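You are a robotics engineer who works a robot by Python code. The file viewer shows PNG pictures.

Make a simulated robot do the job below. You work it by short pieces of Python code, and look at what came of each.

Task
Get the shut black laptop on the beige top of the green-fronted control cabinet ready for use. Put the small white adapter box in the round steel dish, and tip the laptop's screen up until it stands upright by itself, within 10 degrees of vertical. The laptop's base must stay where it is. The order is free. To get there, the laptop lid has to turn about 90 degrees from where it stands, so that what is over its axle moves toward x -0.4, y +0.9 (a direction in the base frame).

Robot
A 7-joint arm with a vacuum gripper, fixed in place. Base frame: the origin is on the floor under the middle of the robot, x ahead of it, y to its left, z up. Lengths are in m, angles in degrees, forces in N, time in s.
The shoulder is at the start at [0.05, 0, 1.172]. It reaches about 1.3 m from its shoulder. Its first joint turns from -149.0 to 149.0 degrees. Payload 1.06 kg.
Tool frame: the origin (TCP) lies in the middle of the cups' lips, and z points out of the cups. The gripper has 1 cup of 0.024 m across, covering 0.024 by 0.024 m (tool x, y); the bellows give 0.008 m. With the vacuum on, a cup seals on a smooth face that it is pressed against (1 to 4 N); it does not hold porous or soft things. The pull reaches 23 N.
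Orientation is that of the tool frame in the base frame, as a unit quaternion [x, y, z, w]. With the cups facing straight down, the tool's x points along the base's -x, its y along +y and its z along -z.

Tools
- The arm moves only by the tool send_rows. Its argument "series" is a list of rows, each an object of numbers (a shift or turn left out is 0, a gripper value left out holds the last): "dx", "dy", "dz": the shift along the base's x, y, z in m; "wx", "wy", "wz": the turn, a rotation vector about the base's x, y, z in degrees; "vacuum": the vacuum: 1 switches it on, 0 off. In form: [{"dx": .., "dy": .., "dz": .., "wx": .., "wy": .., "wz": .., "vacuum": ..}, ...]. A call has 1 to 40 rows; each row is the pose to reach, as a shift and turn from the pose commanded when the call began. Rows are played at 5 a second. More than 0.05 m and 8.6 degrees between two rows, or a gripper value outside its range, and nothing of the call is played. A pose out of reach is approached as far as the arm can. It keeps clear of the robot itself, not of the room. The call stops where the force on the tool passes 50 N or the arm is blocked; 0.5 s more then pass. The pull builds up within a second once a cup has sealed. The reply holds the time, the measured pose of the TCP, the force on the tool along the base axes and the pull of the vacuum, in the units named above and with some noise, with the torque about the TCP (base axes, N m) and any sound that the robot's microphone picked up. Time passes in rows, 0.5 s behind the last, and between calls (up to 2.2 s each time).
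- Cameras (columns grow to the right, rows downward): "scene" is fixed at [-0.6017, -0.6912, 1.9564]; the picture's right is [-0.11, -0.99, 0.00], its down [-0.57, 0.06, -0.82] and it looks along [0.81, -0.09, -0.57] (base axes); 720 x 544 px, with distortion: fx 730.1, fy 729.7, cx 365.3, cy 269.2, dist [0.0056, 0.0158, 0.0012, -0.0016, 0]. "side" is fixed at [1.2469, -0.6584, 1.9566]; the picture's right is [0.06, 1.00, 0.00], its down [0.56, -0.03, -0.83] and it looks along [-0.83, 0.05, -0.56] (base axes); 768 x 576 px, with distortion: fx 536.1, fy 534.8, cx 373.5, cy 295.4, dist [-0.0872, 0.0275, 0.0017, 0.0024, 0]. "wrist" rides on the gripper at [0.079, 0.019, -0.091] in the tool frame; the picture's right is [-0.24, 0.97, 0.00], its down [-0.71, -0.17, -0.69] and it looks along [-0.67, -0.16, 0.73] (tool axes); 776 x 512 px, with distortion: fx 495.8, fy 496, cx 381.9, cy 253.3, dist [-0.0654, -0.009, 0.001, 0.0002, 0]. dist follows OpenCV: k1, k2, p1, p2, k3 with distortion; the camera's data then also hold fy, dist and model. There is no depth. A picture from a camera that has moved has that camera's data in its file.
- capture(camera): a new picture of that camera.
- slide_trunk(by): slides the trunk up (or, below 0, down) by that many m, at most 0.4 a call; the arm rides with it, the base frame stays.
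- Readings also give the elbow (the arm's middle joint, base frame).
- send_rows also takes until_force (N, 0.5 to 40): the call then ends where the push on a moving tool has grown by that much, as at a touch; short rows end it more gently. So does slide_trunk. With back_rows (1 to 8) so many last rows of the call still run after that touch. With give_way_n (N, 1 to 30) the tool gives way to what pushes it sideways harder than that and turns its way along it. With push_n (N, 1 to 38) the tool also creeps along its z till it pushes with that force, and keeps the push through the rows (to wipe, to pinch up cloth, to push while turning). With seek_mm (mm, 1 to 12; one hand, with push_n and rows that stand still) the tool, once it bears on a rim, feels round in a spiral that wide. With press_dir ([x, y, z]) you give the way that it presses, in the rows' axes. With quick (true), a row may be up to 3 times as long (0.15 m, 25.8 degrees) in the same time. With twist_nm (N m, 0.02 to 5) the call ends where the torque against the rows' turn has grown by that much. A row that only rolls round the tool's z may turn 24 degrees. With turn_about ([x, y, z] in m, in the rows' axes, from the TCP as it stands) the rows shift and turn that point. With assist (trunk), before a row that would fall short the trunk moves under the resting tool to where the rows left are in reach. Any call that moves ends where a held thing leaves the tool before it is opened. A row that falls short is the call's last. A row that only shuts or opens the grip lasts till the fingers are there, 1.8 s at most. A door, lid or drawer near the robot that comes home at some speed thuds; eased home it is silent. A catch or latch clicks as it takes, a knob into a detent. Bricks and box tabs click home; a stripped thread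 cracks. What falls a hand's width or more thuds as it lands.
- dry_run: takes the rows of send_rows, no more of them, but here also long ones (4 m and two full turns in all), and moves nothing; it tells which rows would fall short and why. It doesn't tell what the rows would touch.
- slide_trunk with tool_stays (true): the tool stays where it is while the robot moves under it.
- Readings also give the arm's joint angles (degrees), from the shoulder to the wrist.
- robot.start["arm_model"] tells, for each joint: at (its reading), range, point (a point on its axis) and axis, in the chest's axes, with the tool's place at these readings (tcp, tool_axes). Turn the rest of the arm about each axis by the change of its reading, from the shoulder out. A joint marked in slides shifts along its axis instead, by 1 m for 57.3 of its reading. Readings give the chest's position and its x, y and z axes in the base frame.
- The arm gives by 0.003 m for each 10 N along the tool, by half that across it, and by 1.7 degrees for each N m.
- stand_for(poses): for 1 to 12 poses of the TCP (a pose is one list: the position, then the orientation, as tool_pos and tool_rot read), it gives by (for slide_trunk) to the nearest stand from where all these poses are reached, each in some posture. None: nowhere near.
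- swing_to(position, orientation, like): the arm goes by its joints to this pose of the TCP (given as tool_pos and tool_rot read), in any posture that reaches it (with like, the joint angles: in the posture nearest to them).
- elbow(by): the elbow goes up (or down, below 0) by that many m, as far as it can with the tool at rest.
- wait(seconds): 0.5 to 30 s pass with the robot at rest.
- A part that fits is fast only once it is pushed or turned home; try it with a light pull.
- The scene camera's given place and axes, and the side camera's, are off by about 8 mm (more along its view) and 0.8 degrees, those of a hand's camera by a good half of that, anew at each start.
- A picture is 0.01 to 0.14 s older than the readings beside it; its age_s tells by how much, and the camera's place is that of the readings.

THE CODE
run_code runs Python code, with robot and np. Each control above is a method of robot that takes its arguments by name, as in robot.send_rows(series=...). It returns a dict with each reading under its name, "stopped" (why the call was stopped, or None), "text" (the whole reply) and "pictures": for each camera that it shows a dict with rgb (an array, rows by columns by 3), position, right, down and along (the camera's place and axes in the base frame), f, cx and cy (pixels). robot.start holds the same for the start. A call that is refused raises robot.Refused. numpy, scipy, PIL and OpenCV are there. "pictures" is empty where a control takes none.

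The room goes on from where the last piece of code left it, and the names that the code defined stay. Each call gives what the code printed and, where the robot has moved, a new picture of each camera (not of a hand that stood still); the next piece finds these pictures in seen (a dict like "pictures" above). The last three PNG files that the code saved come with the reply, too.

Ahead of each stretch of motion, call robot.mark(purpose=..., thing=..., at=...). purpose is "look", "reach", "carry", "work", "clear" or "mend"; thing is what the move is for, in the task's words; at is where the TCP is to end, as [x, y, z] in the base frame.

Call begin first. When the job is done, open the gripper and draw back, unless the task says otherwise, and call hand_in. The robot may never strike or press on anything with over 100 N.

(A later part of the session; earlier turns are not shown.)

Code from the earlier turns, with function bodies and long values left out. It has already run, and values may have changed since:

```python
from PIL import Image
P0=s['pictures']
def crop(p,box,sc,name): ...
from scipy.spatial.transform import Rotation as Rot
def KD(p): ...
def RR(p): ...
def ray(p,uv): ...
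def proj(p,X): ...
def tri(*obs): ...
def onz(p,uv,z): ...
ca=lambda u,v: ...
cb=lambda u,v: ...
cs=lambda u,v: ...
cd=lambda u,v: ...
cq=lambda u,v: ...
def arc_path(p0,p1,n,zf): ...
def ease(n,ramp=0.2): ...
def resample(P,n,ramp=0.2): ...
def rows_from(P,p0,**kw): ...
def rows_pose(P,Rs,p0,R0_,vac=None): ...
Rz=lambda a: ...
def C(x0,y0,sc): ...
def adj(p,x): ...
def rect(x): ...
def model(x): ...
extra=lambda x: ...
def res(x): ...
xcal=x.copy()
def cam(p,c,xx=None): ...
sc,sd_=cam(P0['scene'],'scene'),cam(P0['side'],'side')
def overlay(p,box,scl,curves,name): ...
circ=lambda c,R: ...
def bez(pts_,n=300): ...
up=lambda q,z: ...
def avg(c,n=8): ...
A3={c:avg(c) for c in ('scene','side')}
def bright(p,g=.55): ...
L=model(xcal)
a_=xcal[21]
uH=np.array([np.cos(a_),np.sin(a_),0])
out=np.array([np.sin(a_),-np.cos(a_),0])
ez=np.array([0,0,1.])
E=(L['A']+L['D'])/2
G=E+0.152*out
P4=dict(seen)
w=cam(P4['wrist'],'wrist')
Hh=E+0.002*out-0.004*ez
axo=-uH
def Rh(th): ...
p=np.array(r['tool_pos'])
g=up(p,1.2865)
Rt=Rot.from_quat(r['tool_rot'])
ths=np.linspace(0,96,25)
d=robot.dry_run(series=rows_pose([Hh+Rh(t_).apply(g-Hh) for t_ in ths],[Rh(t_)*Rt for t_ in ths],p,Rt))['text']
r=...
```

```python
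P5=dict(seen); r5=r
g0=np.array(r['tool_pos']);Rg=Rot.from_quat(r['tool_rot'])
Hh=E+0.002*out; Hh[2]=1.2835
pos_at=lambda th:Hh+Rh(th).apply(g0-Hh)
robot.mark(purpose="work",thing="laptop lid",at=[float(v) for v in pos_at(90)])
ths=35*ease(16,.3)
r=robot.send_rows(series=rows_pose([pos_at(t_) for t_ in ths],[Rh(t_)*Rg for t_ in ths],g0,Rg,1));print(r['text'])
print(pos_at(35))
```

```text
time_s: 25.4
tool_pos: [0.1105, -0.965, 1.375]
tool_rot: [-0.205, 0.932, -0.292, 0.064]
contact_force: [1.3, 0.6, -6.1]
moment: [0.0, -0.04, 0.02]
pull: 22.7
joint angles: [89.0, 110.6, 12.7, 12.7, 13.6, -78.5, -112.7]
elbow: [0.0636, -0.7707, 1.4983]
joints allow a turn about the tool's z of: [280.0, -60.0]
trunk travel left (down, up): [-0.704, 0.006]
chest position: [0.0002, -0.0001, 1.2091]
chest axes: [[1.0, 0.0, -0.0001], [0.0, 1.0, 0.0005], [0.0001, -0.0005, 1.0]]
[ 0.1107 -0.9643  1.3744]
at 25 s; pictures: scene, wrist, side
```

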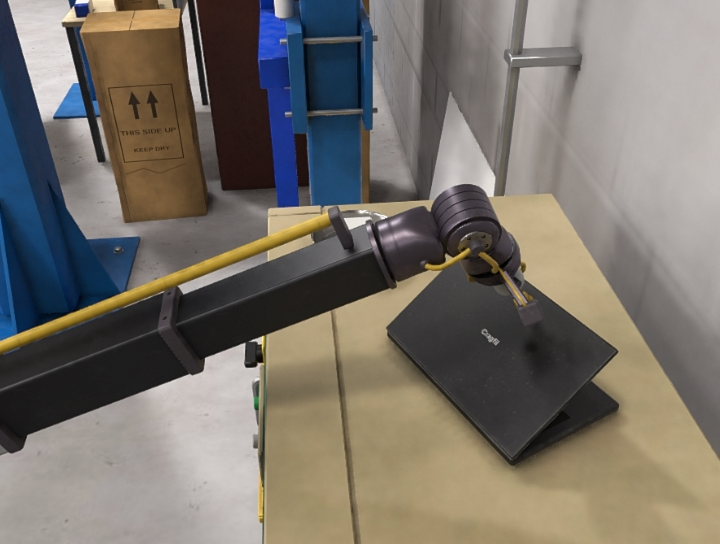

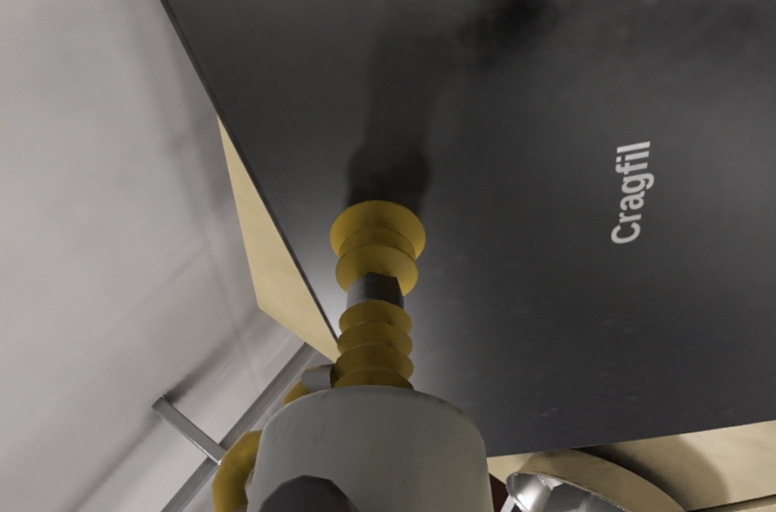

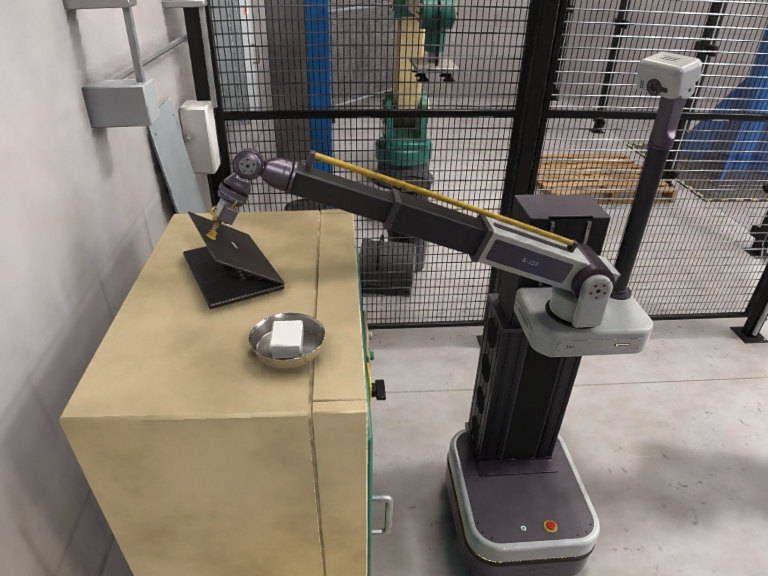

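```python
A6={c:avg(c,5) for c in ('scene','side')}; r6=r
def pair(ps,box,scl,name):
    ims=[Image.fromarray(bright(p)['rgb']).crop(box) for p in ps]
    ims=[np.array(i.resize((i.width*scl,i.height*scl),Image.BICUBIC)) for i in ims]
    g=[i.mean(2).astype(np.uint8) for i in ims]
    Image.fromarray(np.vstack([ims[1],np.dstack([g[0],g[1],g[1]])])).save(name)
pair([A3['scene'],A6['scene']],(480,385,635,475),7,'a.png')
pair([A3['scene'],A6['scene']],(375,310,435,355),12,'b.png')
pair([P0['side'],A6['side']],(175,240,295,312),8,'c.png')
```

```text
at 25 s; pictures: a.png, b.png, c.png
```

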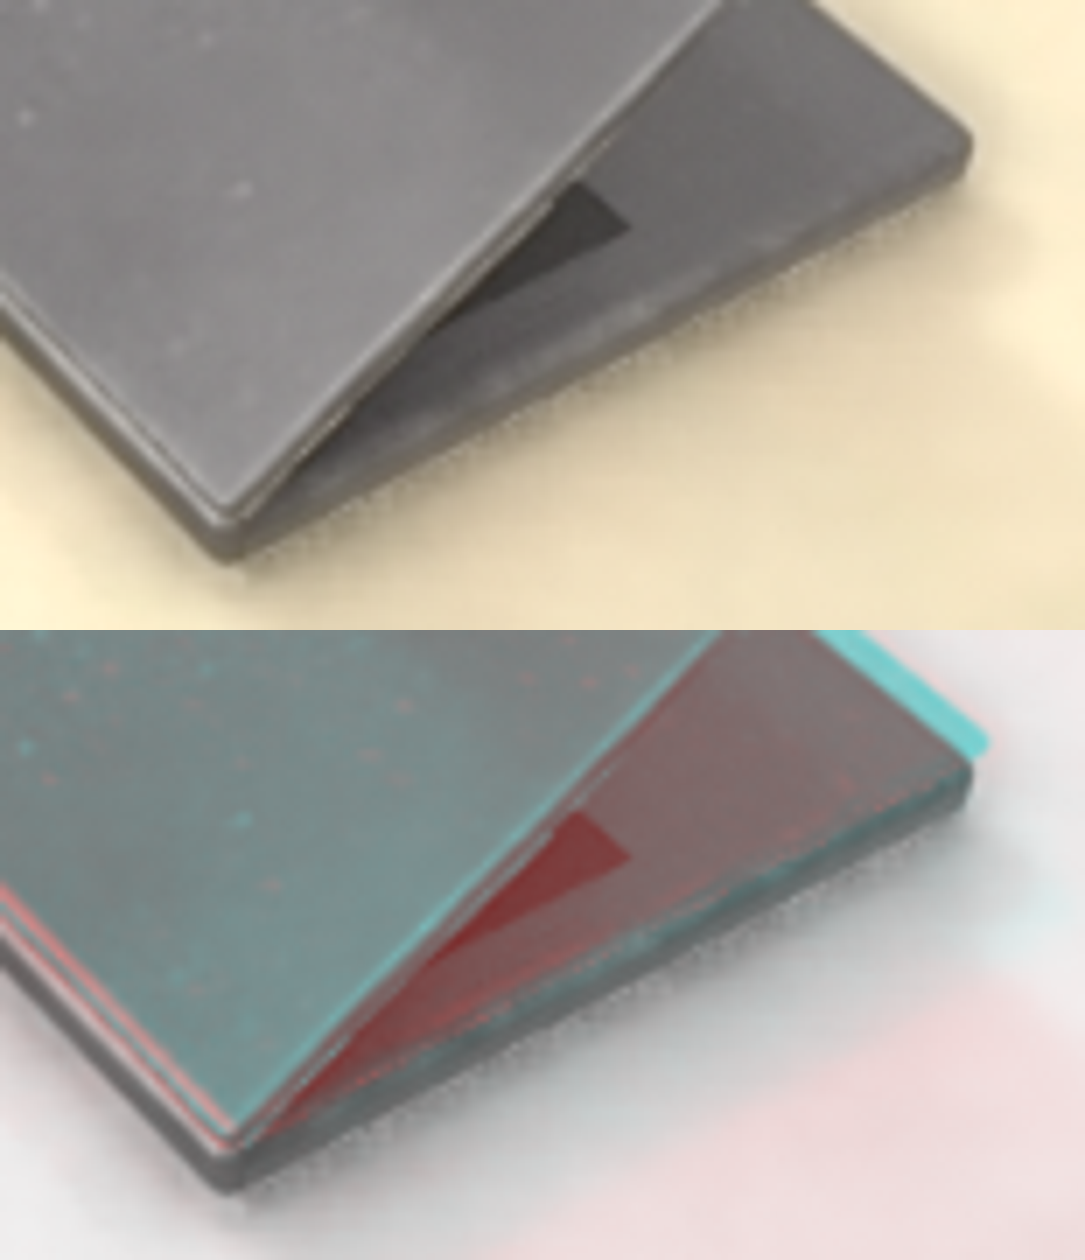

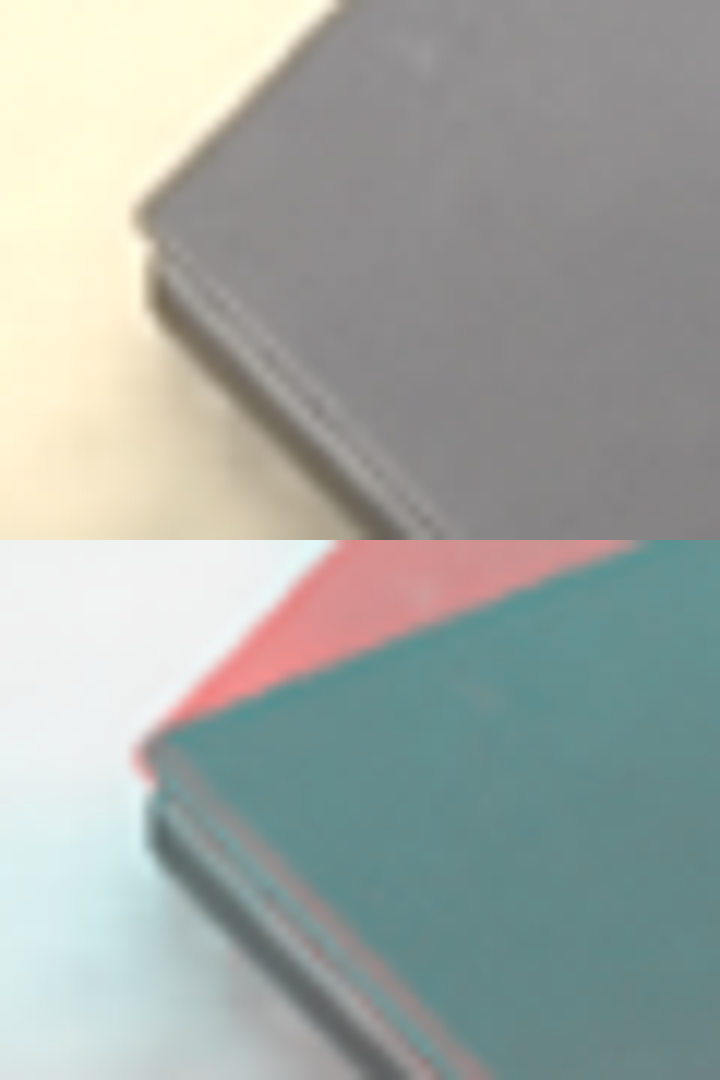

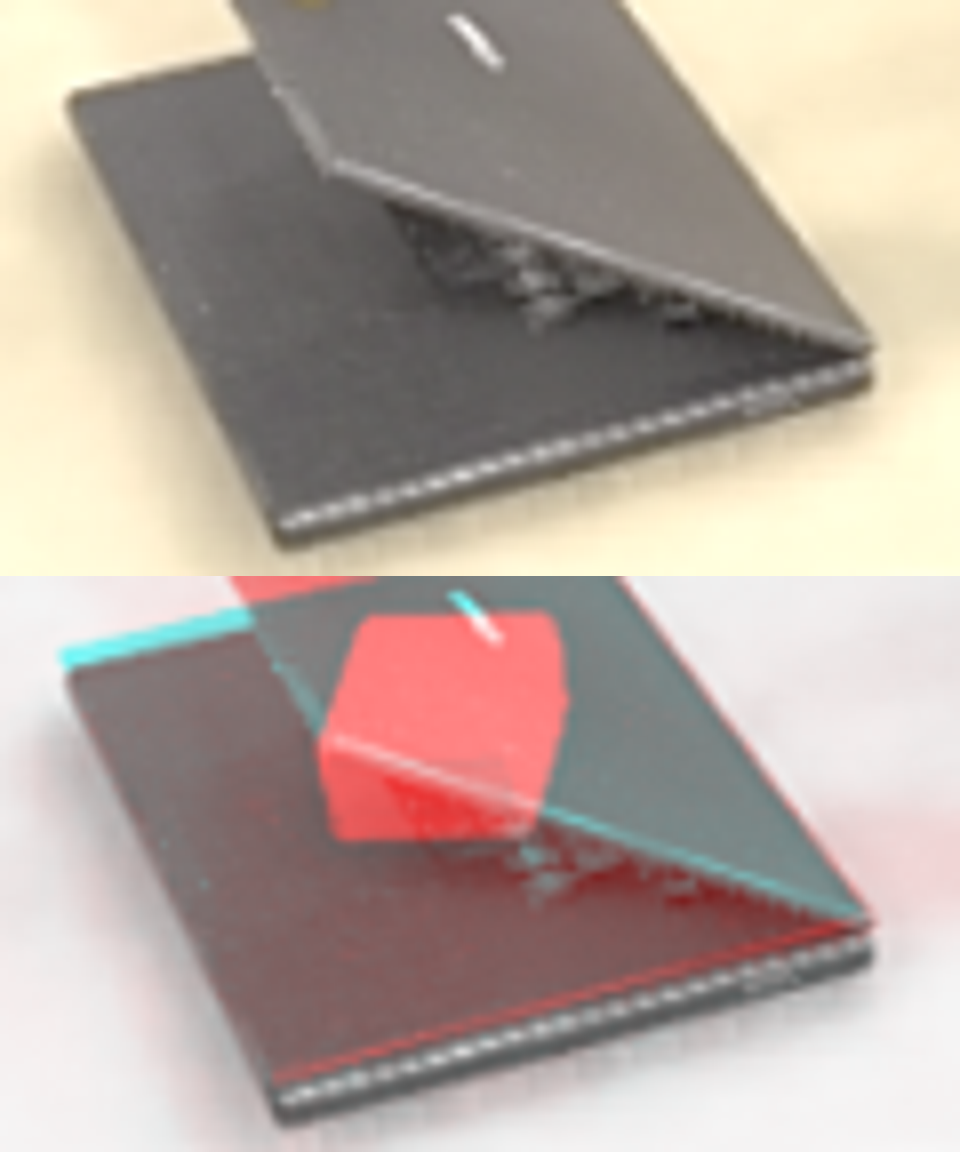

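```python
def rhat(th): return Rh(th).apply(out)
def go(th0,th1,n,dr0=0,dr1=0):
    e=ease(n,.3);ths=th0+(th1-th0)*e;drs=dr0+(dr1-dr0)*e
    Ps=[pos_at(t_)+d_*rhat(t_) for t_,d_ in zip(ths,drs)]
    r=robot.send_rows(series=rows_pose(Ps,[Rh(t_)*Rg for t_ in ths],pos_at(th0)+dr0*rhat(th0),Rh(th0)*Rg,1));print(r['text'])
    F=np.array(r['contact_force']);dp=np.array(r['tool_pos'])-Ps[-1]
    print('F radial,tang,axial',F@rhat(th1),F@rhat(th1+90),F@uH,'dp',dp@rhat(th1),dp@rhat(th1+90),dp@uH)
    return r
r=go(35,65,13)
A7={c:avg(c,4) for c in ('scene','side')}
pair([A6['scene'],A7['scene']],(480,385,635,475),7,'a.png')
pair([A6['side'],A7['side']],(175,240,295,312),8,'c.png')
```

```text
time_s: 28.4
tool_pos: [0.0849, -0.9103, 1.4225]
tool_rot: [-0.182, 0.824, -0.524, 0.116]
contact_force: [2.2, -2.3, -3.7]
moment: [0.0, 0.05, 0.0]
pull: 22.8
joint angles: [92.9, 111.4, 9.4, 9.4, 31.8, -53.7, -122.8]
elbow: [0.0143, -0.6602, 1.4658]
joints allow a turn about the tool's z of: [290.0, -50.0]
trunk travel left (down, up): [-0.704, 0.006]
chest position: [0.0004, -0.0001, 1.2091]
chest axes: [[1.0, 0.0, -0.0003], [0.0, 1.0, 0.0005], [0.0003, -0.0005, 1.0]]
F radial,tang,axial -2.0791849745875743 -4.296119290641701 1.0199749418615711 dp 0.0014783967983026105 -0.0009695953560731976 -0.0005381027307014467
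at 28 s; pictures: scene, wrist, side, a.png, c.png
```

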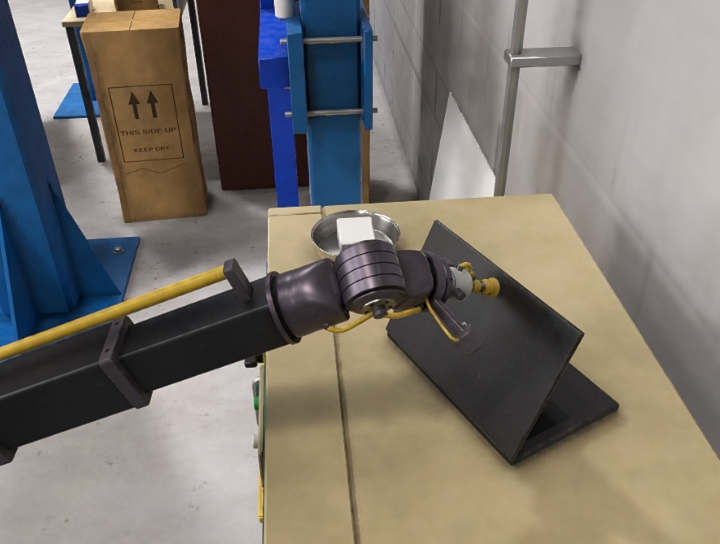

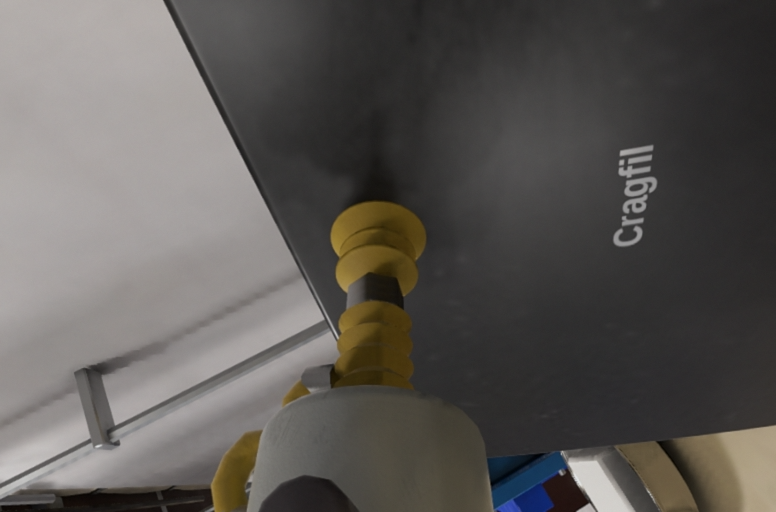

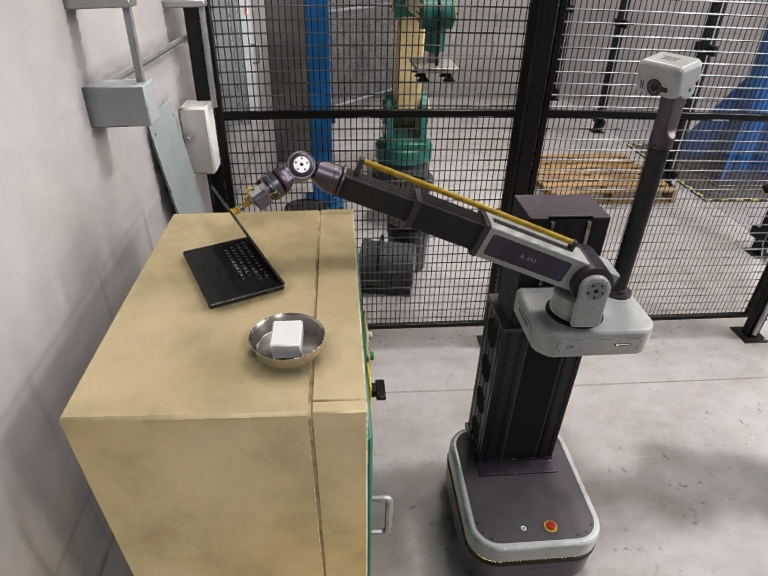

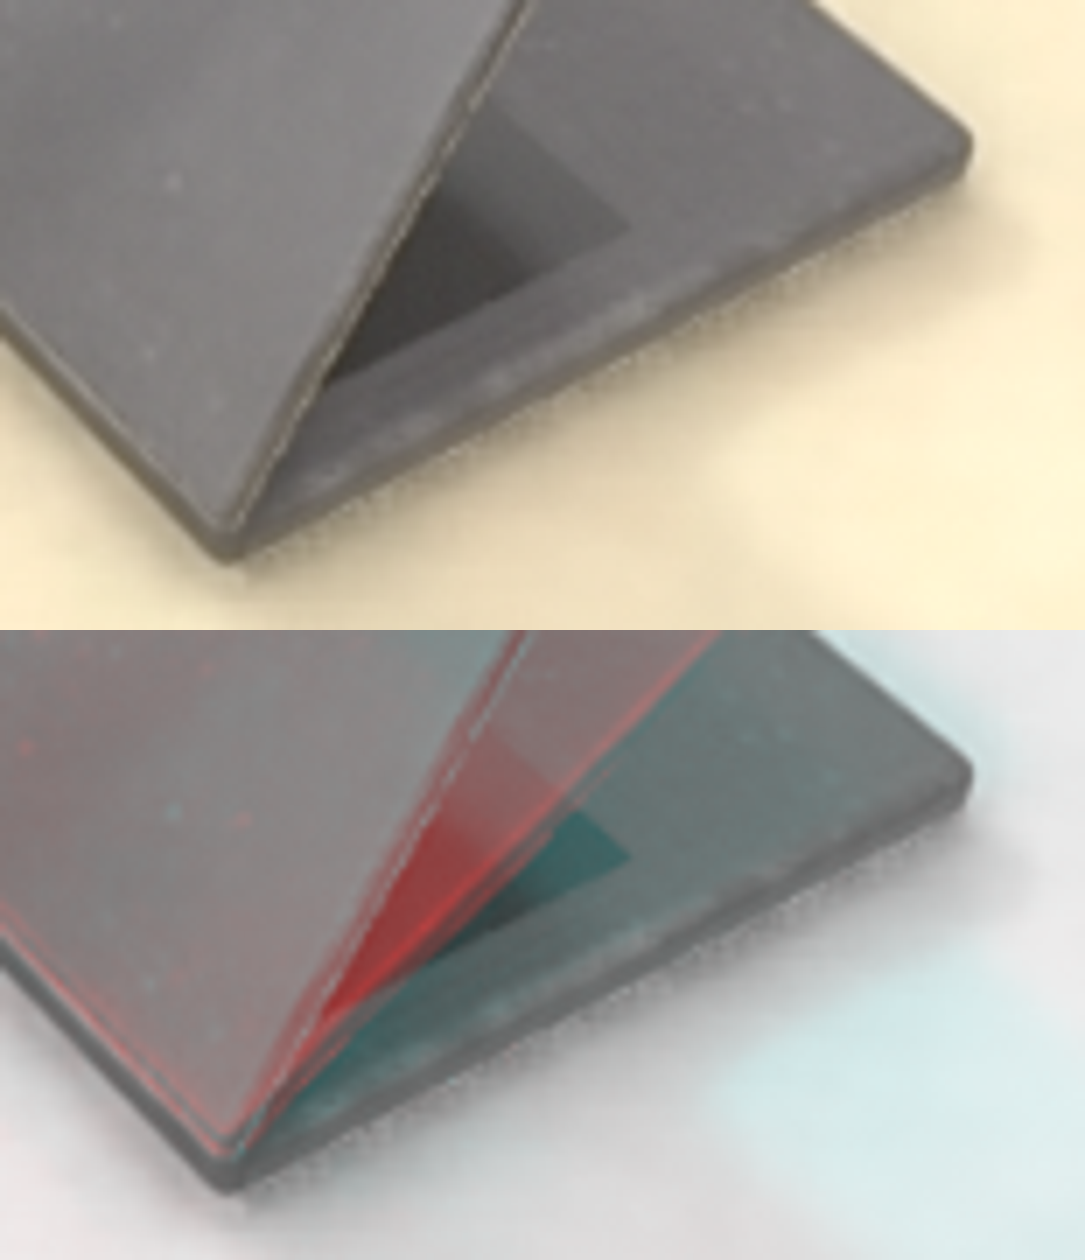

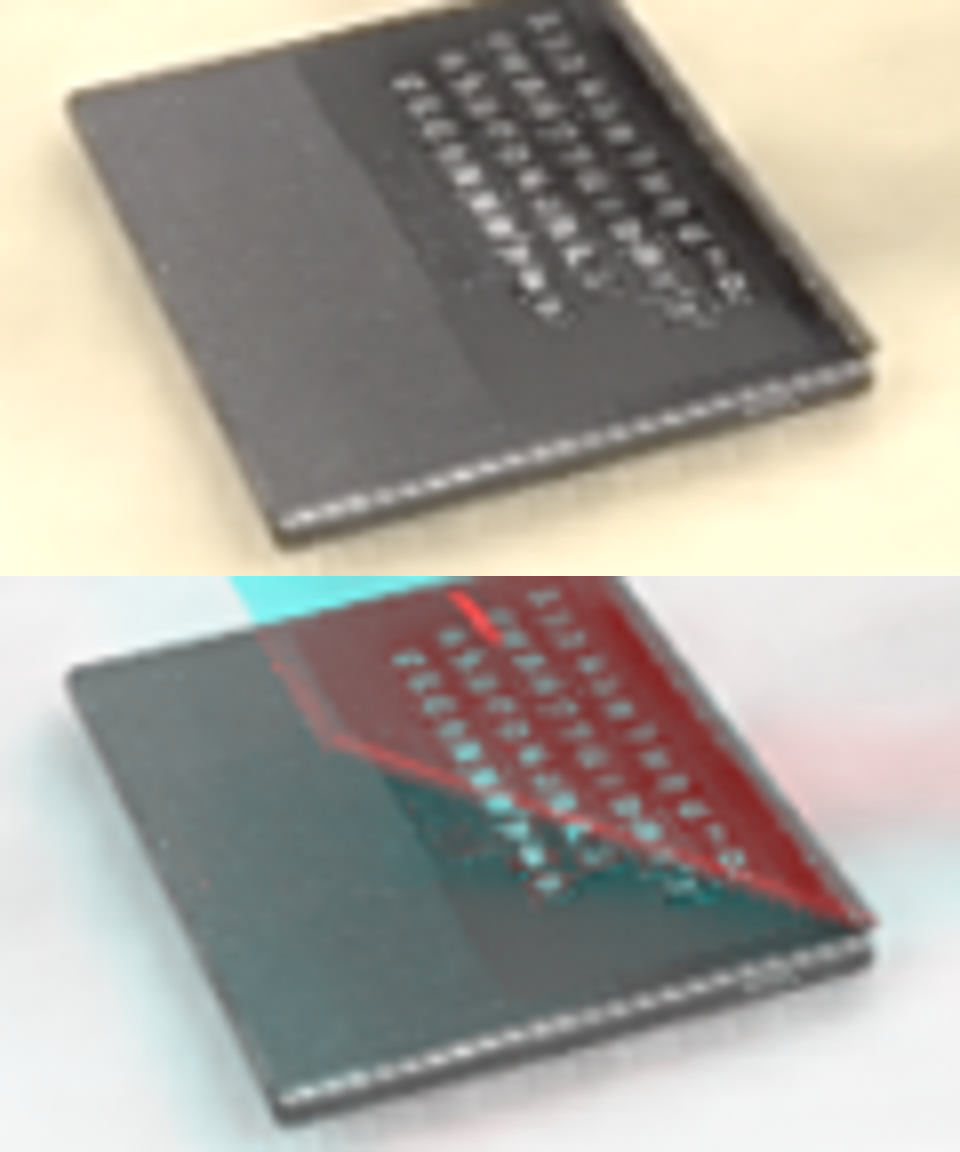

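```python
r=go(65,91,13,0,-0.0007)
A8={c:avg(c,4) for c in ('scene','side')}
pair([A6['scene'],A8['scene']],(480,385,635,475),7,'a.png')
pair([A6['side'],A8['side']],(175,240,295,312),8,'c.png')
```

```text
time_s: 31.2
tool_pos: [0.0574, -0.8501, 1.4347]
tool_rot: [0.152, -0.685, 0.696, -0.153]
contact_force: [3.0, -2.0, 0.5]
moment: [0.0, 0.04, 0.03]
pull: 22.6
joint angles: [96.2, 108.2, 6.7, 6.7, 63.9, -35.2, -148.6]
elbow: [-0.0104, -0.5813, 1.4003]
joints allow a turn about the tool's z of: [320.0, -20.0]
trunk travel left (down, up): [-0.704, 0.006]
chest position: [0.0004, 0.0002, 1.2091]
chest axes: [[1.0, 0.0, -0.0003], [0.0, 1.0, 0.0002], [0.0003, -0.0002, 1.0]]
F radial,tang,axial 0.44614184221163944 -3.0898952270939444 1.8717651941977294 dp 0.0026464640572560127 -0.0016835052464239614 2.1329704789613286e-05
at 31 s; pictures: scene, wrist, side, a.png, c.png
```

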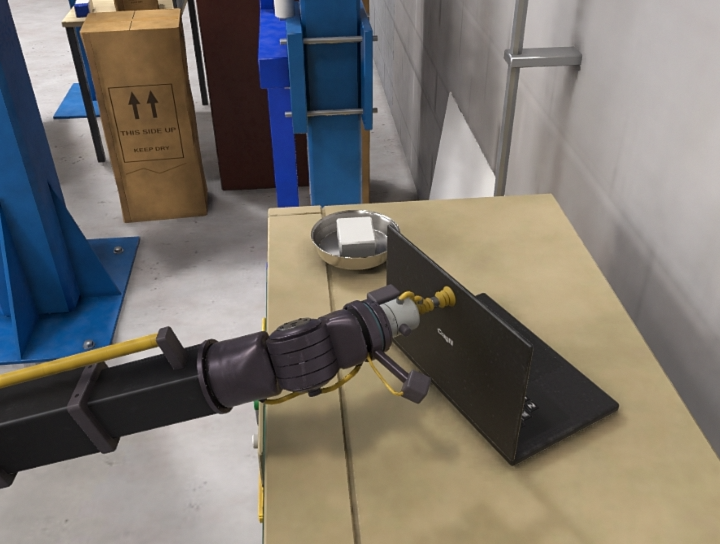

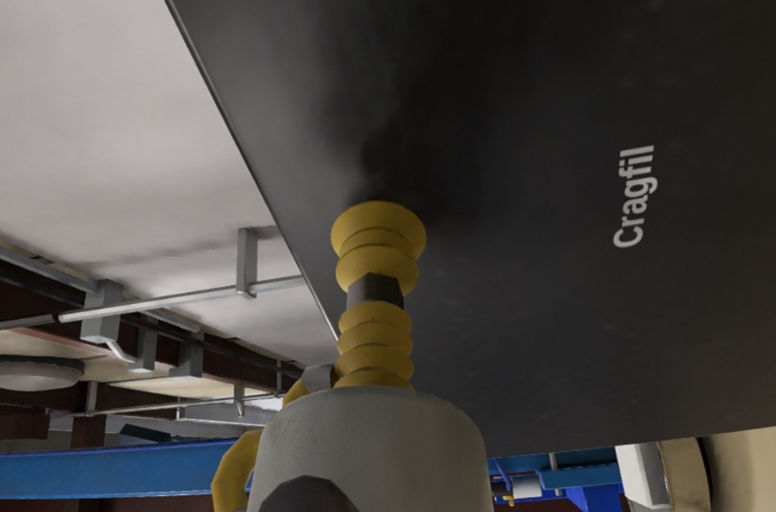

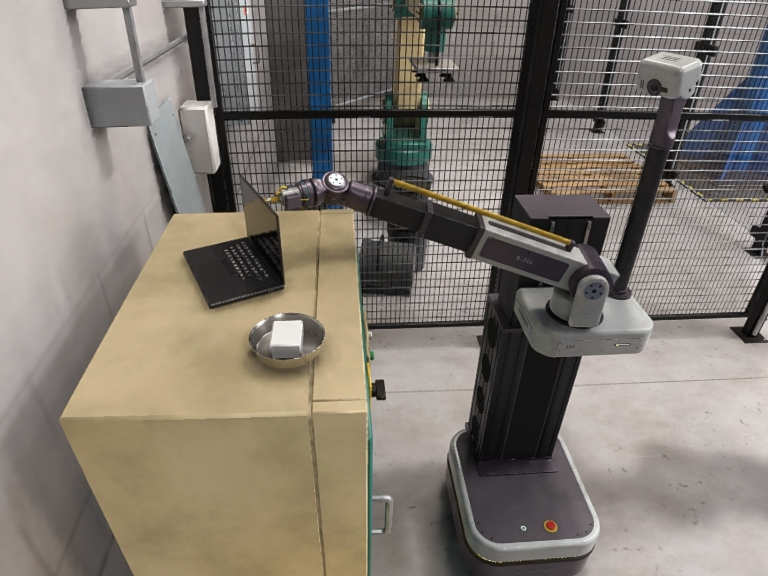

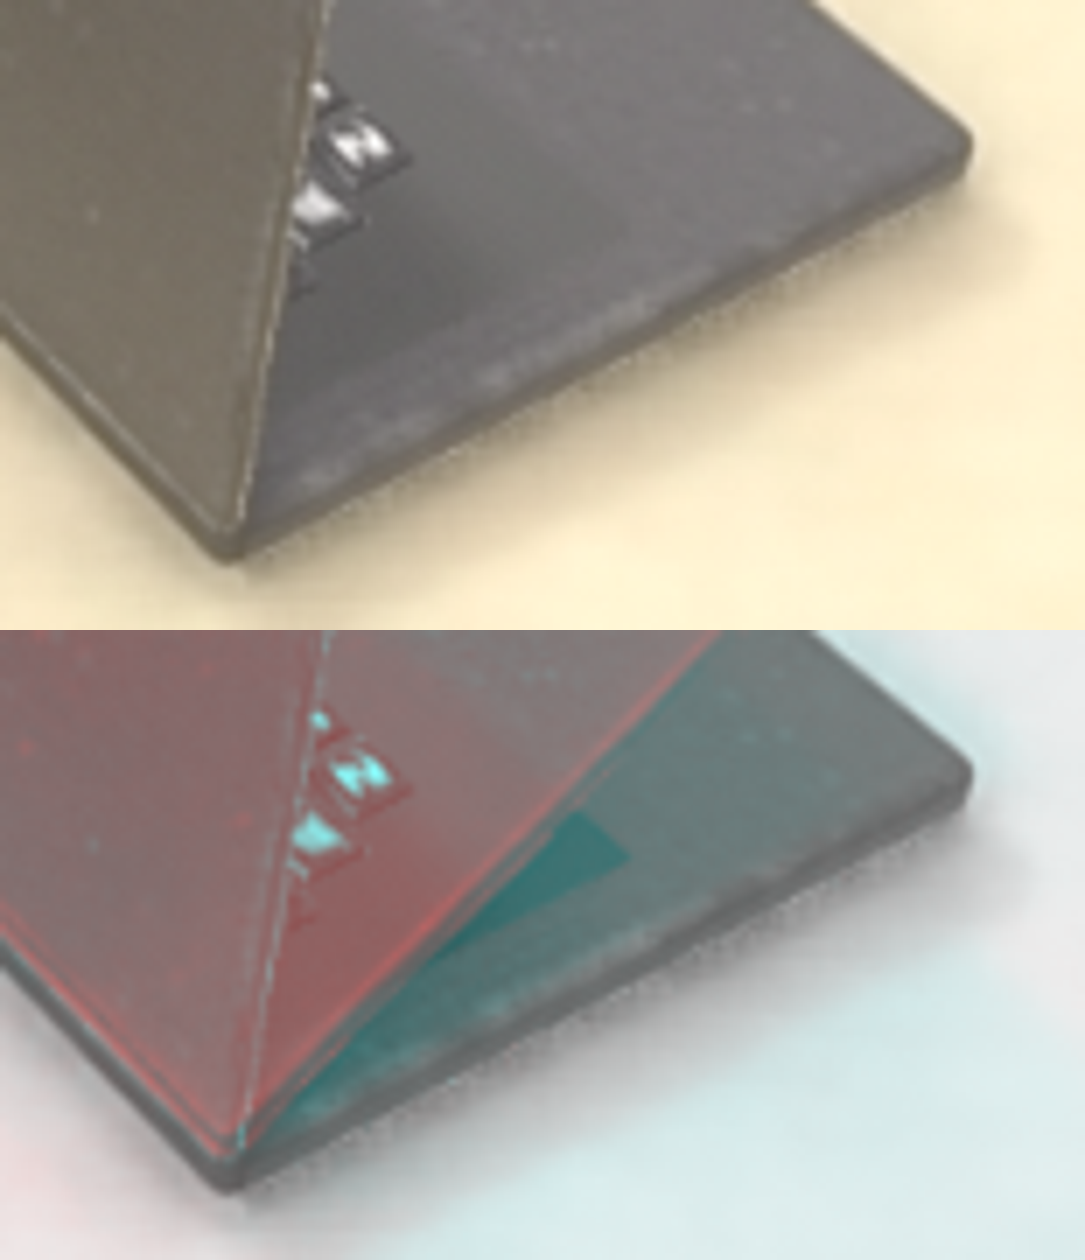

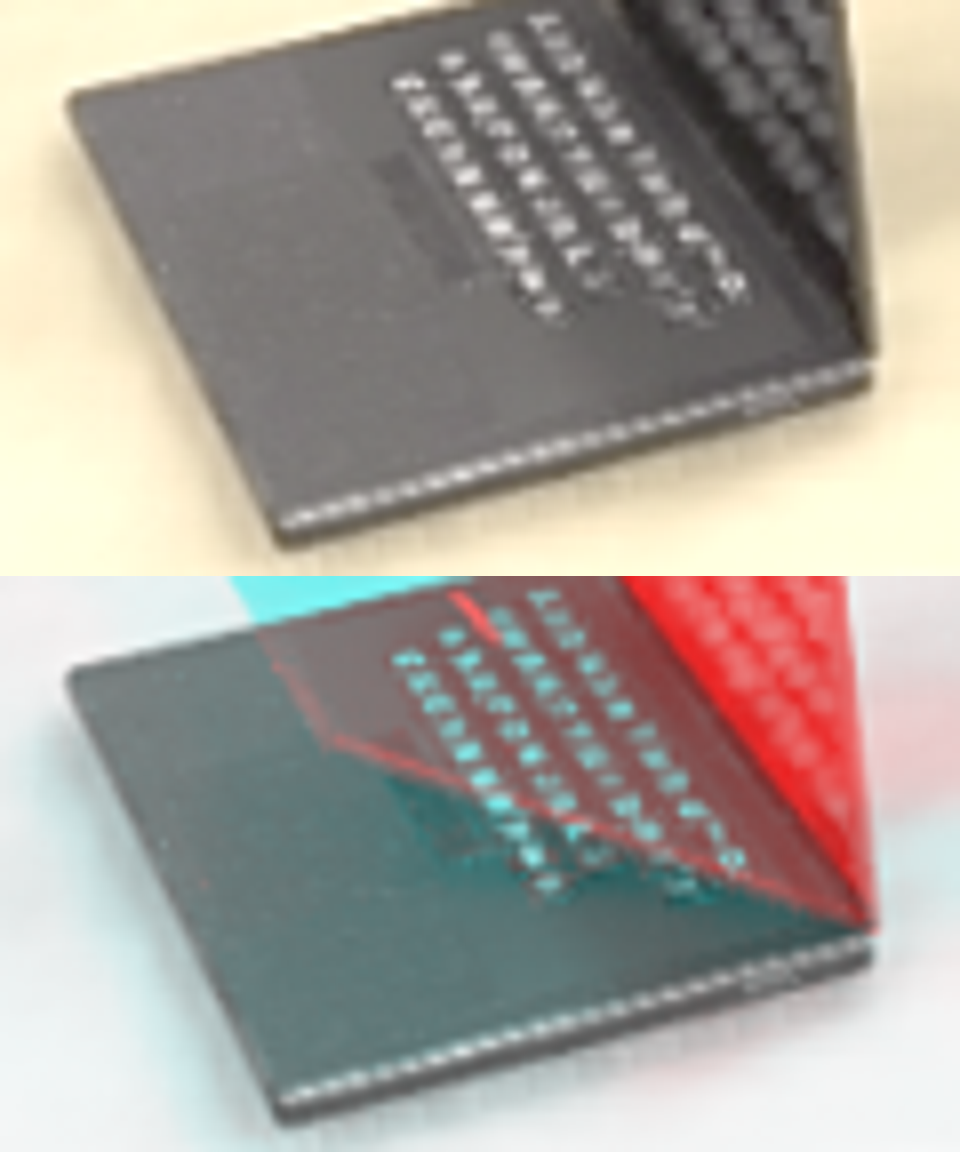

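```python
p=np.array(r['tool_pos']);T=p-out*0.12
rows=rows_from([p+(T-p)*e for e in ease(7,.35)],p,vacuum=0)
d=robot.dry_run(series=rows)['text'];print(d)
if d.startswith('every'):
    robot.mark(purpose="clear",thing="laptop lid",at=[float(v) for v in T])
    r=robot.send_rows(series=[dict(vacuum=0)]*2);print(r['text'])
    if r['pull']<2:
        r=robot.send_rows(series=rows);print(r['text'])
        A9={c:avg(c,4) for c in ('scene','side')}
        crop(A9['scene'],(300,195,640,480),3,'a.png');crop(A9['side'],(170,160,340,380),5,'b.png')
```

```text
every row is in reach
time_s: 32.4
tool_pos: [0.0561, -0.8492, 1.4327]
tool_rot: [0.152, -0.685, 0.696, -0.153]
contact_force: [0.2, -0.7, -0.1]
mean force: [0.92, -0.88, 0.29]
moment: [0.02, 0.03, 0.03]
pull: 0.1
joint angles: [96.3, 108.1, 6.7, 6.7, 64.1, -35.2, -148.9]
elbow: [-0.0143, -0.5777, 1.3981]
joints allow a turn about the tool's z of: [320.0, -20.0]
trunk travel left (down, up): [-0.704, 0.006]
chest position: [0.0001, 0.0003, 1.2091]
chest axes: [[1.0, -0.0003, 0.0], [0.0003, 1.0, 0.0001], [0.0, -0.0001, 1.0]]
time_s: 34.2
tool_pos: [0.006, -0.7414, 1.4326]
tool_rot: [0.152, -0.685, 0.696, -0.153]
contact_force: [-0.5, 0.5, 0.0]
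moment: [-0.04, -0.01, 0.01]
pull: 0.1
joint angles: [102.4, 110.9, 4.0, 4.0, 66.0, -41.6, -148.7]
elbow: [-0.0533, -0.4752, 1.3947]
joints allow a turn about the tool's z of: [320.0, -20.0]
trunk travel left (down, up): [-0.704, 0.006]
chest position: [0.0001, 0.0003, 1.2091]
chest axes: [[1.0, 0.0, 0.0], [0.0, 1.0, 0.0001], [0.0, -0.0001, 1.0]]
at 34 s; pictures: scene, wrist, side, a.png, b.png
```

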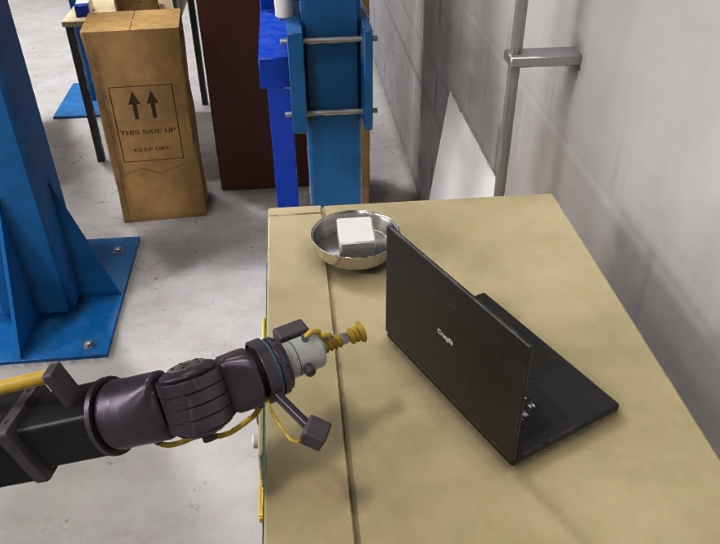

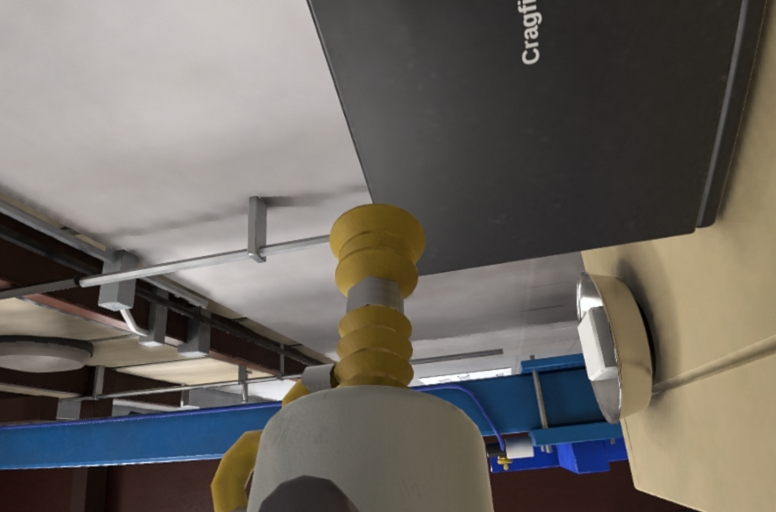

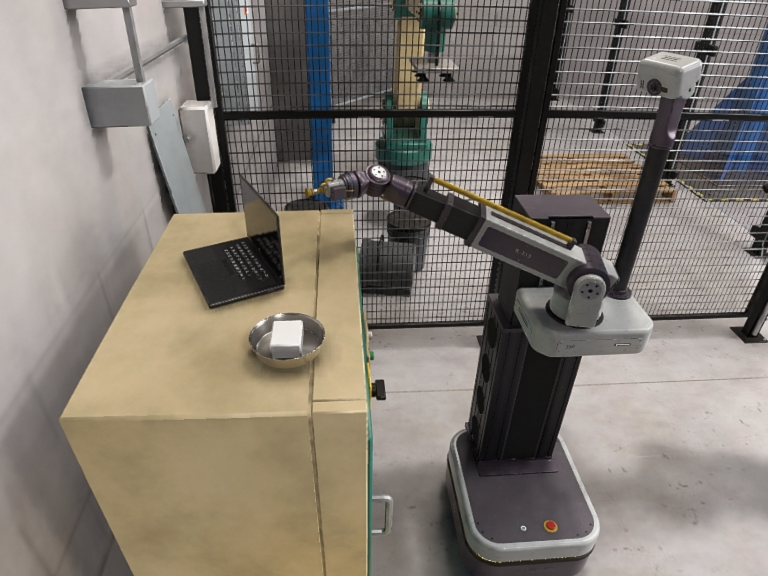

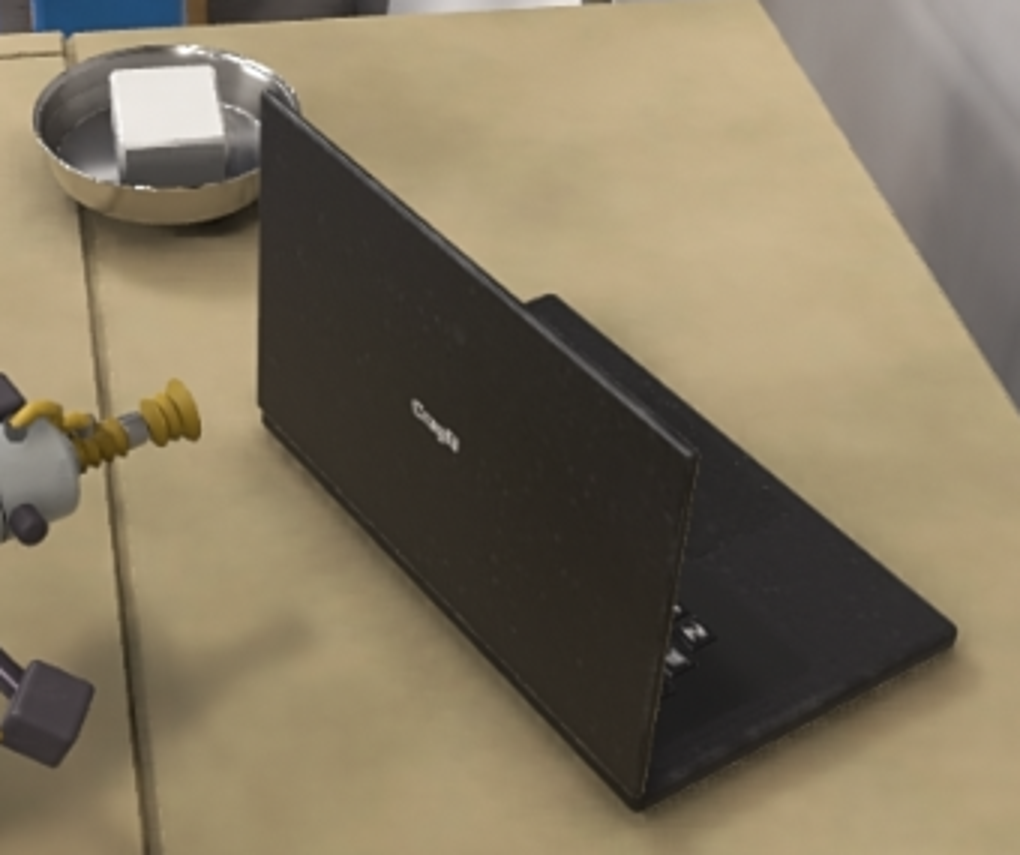

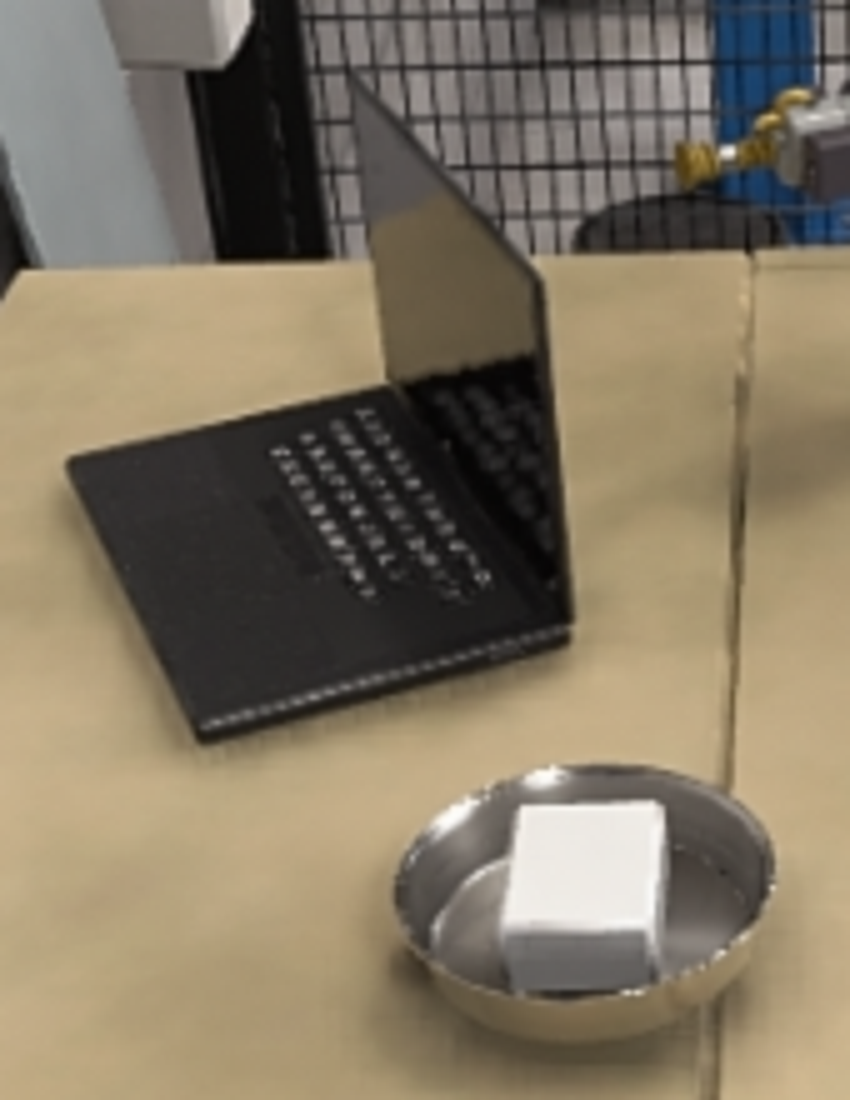

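```python
e1=C(300,195,3);e2=C(170,160,5)
for a,b in (((263,92),(541,281)),((693,458),(353,67))):
    X,er=tri((sc,e1(*a)),(sd_,e2(*b)));v=X-(E-0.002*out-0.004*ez)
    print(X,er[0],'angle',np.degrees(np.arctan2(v[2],v@out)))
robot.wait(seconds=2)
B=avg('scene',4)
pair([A8['scene'],B],(375,220,635,475),2,'a.png')
```

```text
[ 0.1856 -0.7943  1.4575] 0.00034340074945430905 angle 89.88705293288085
[-0.0682 -0.9115  1.4598] 0.0006100763675395413 angle 90.27910807910523
at 36 s; pictures: scene, wrist, side, a.png
```

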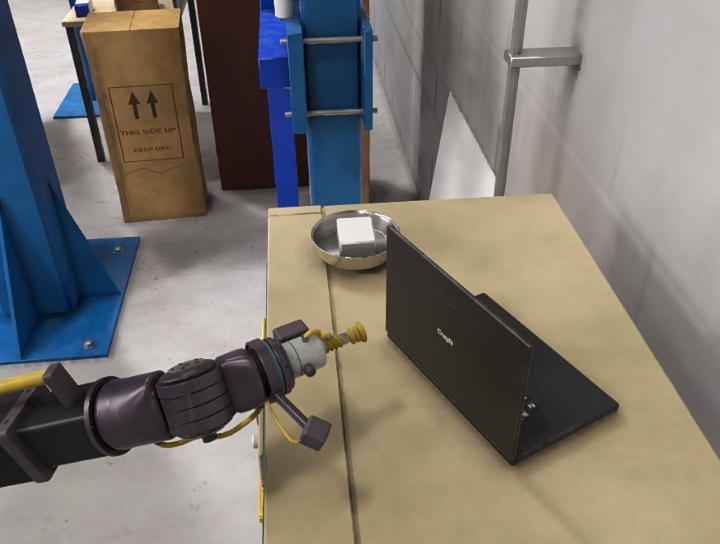

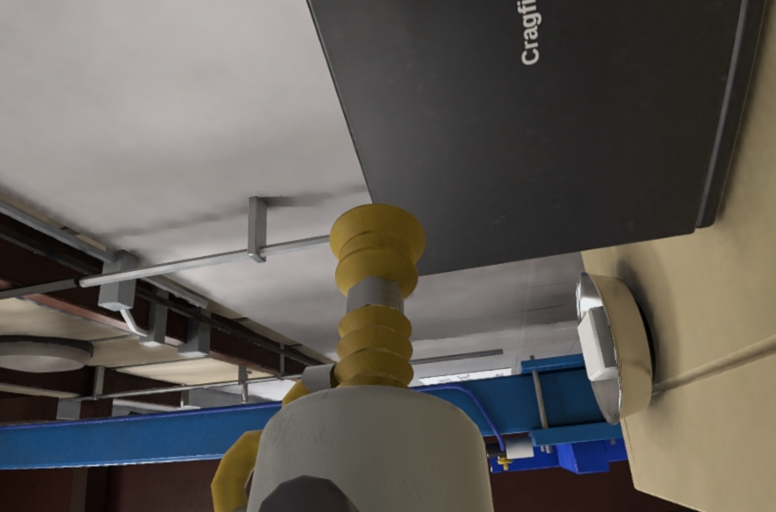

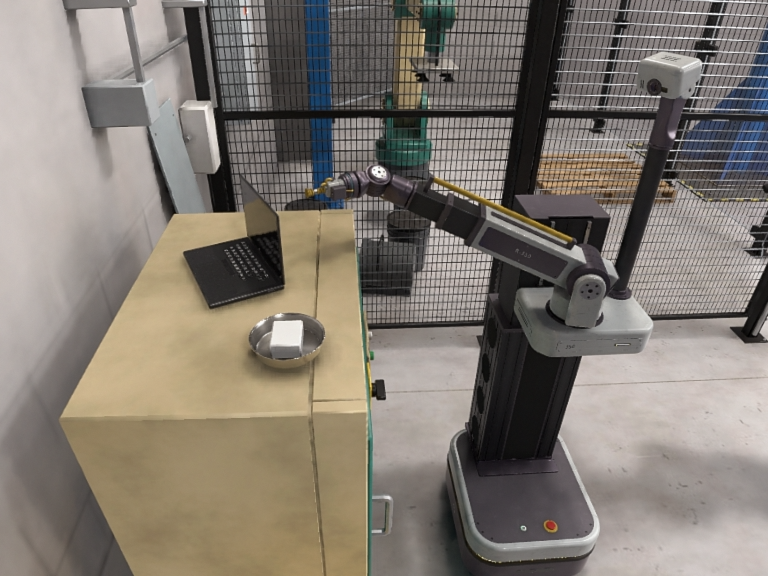

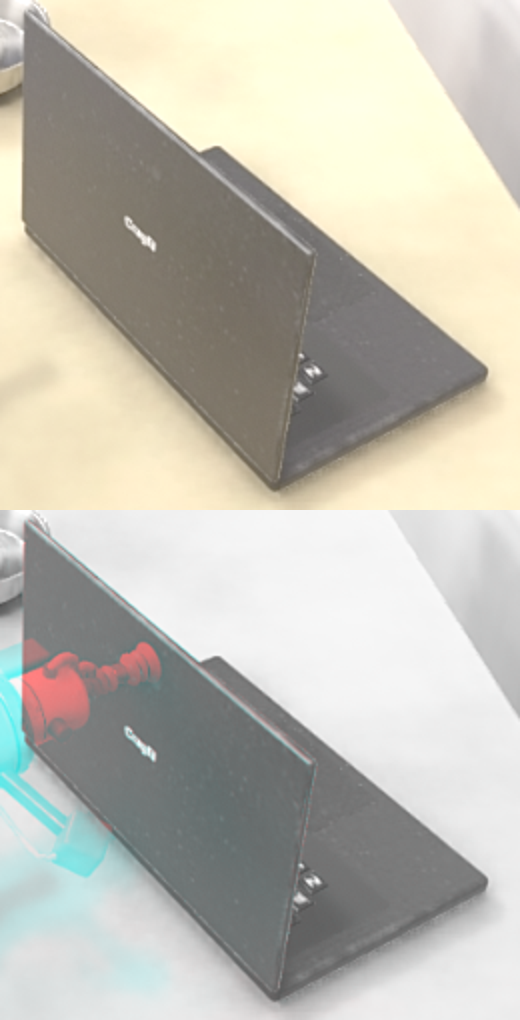

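Request:
hand_in()

```text
Handed in.
```

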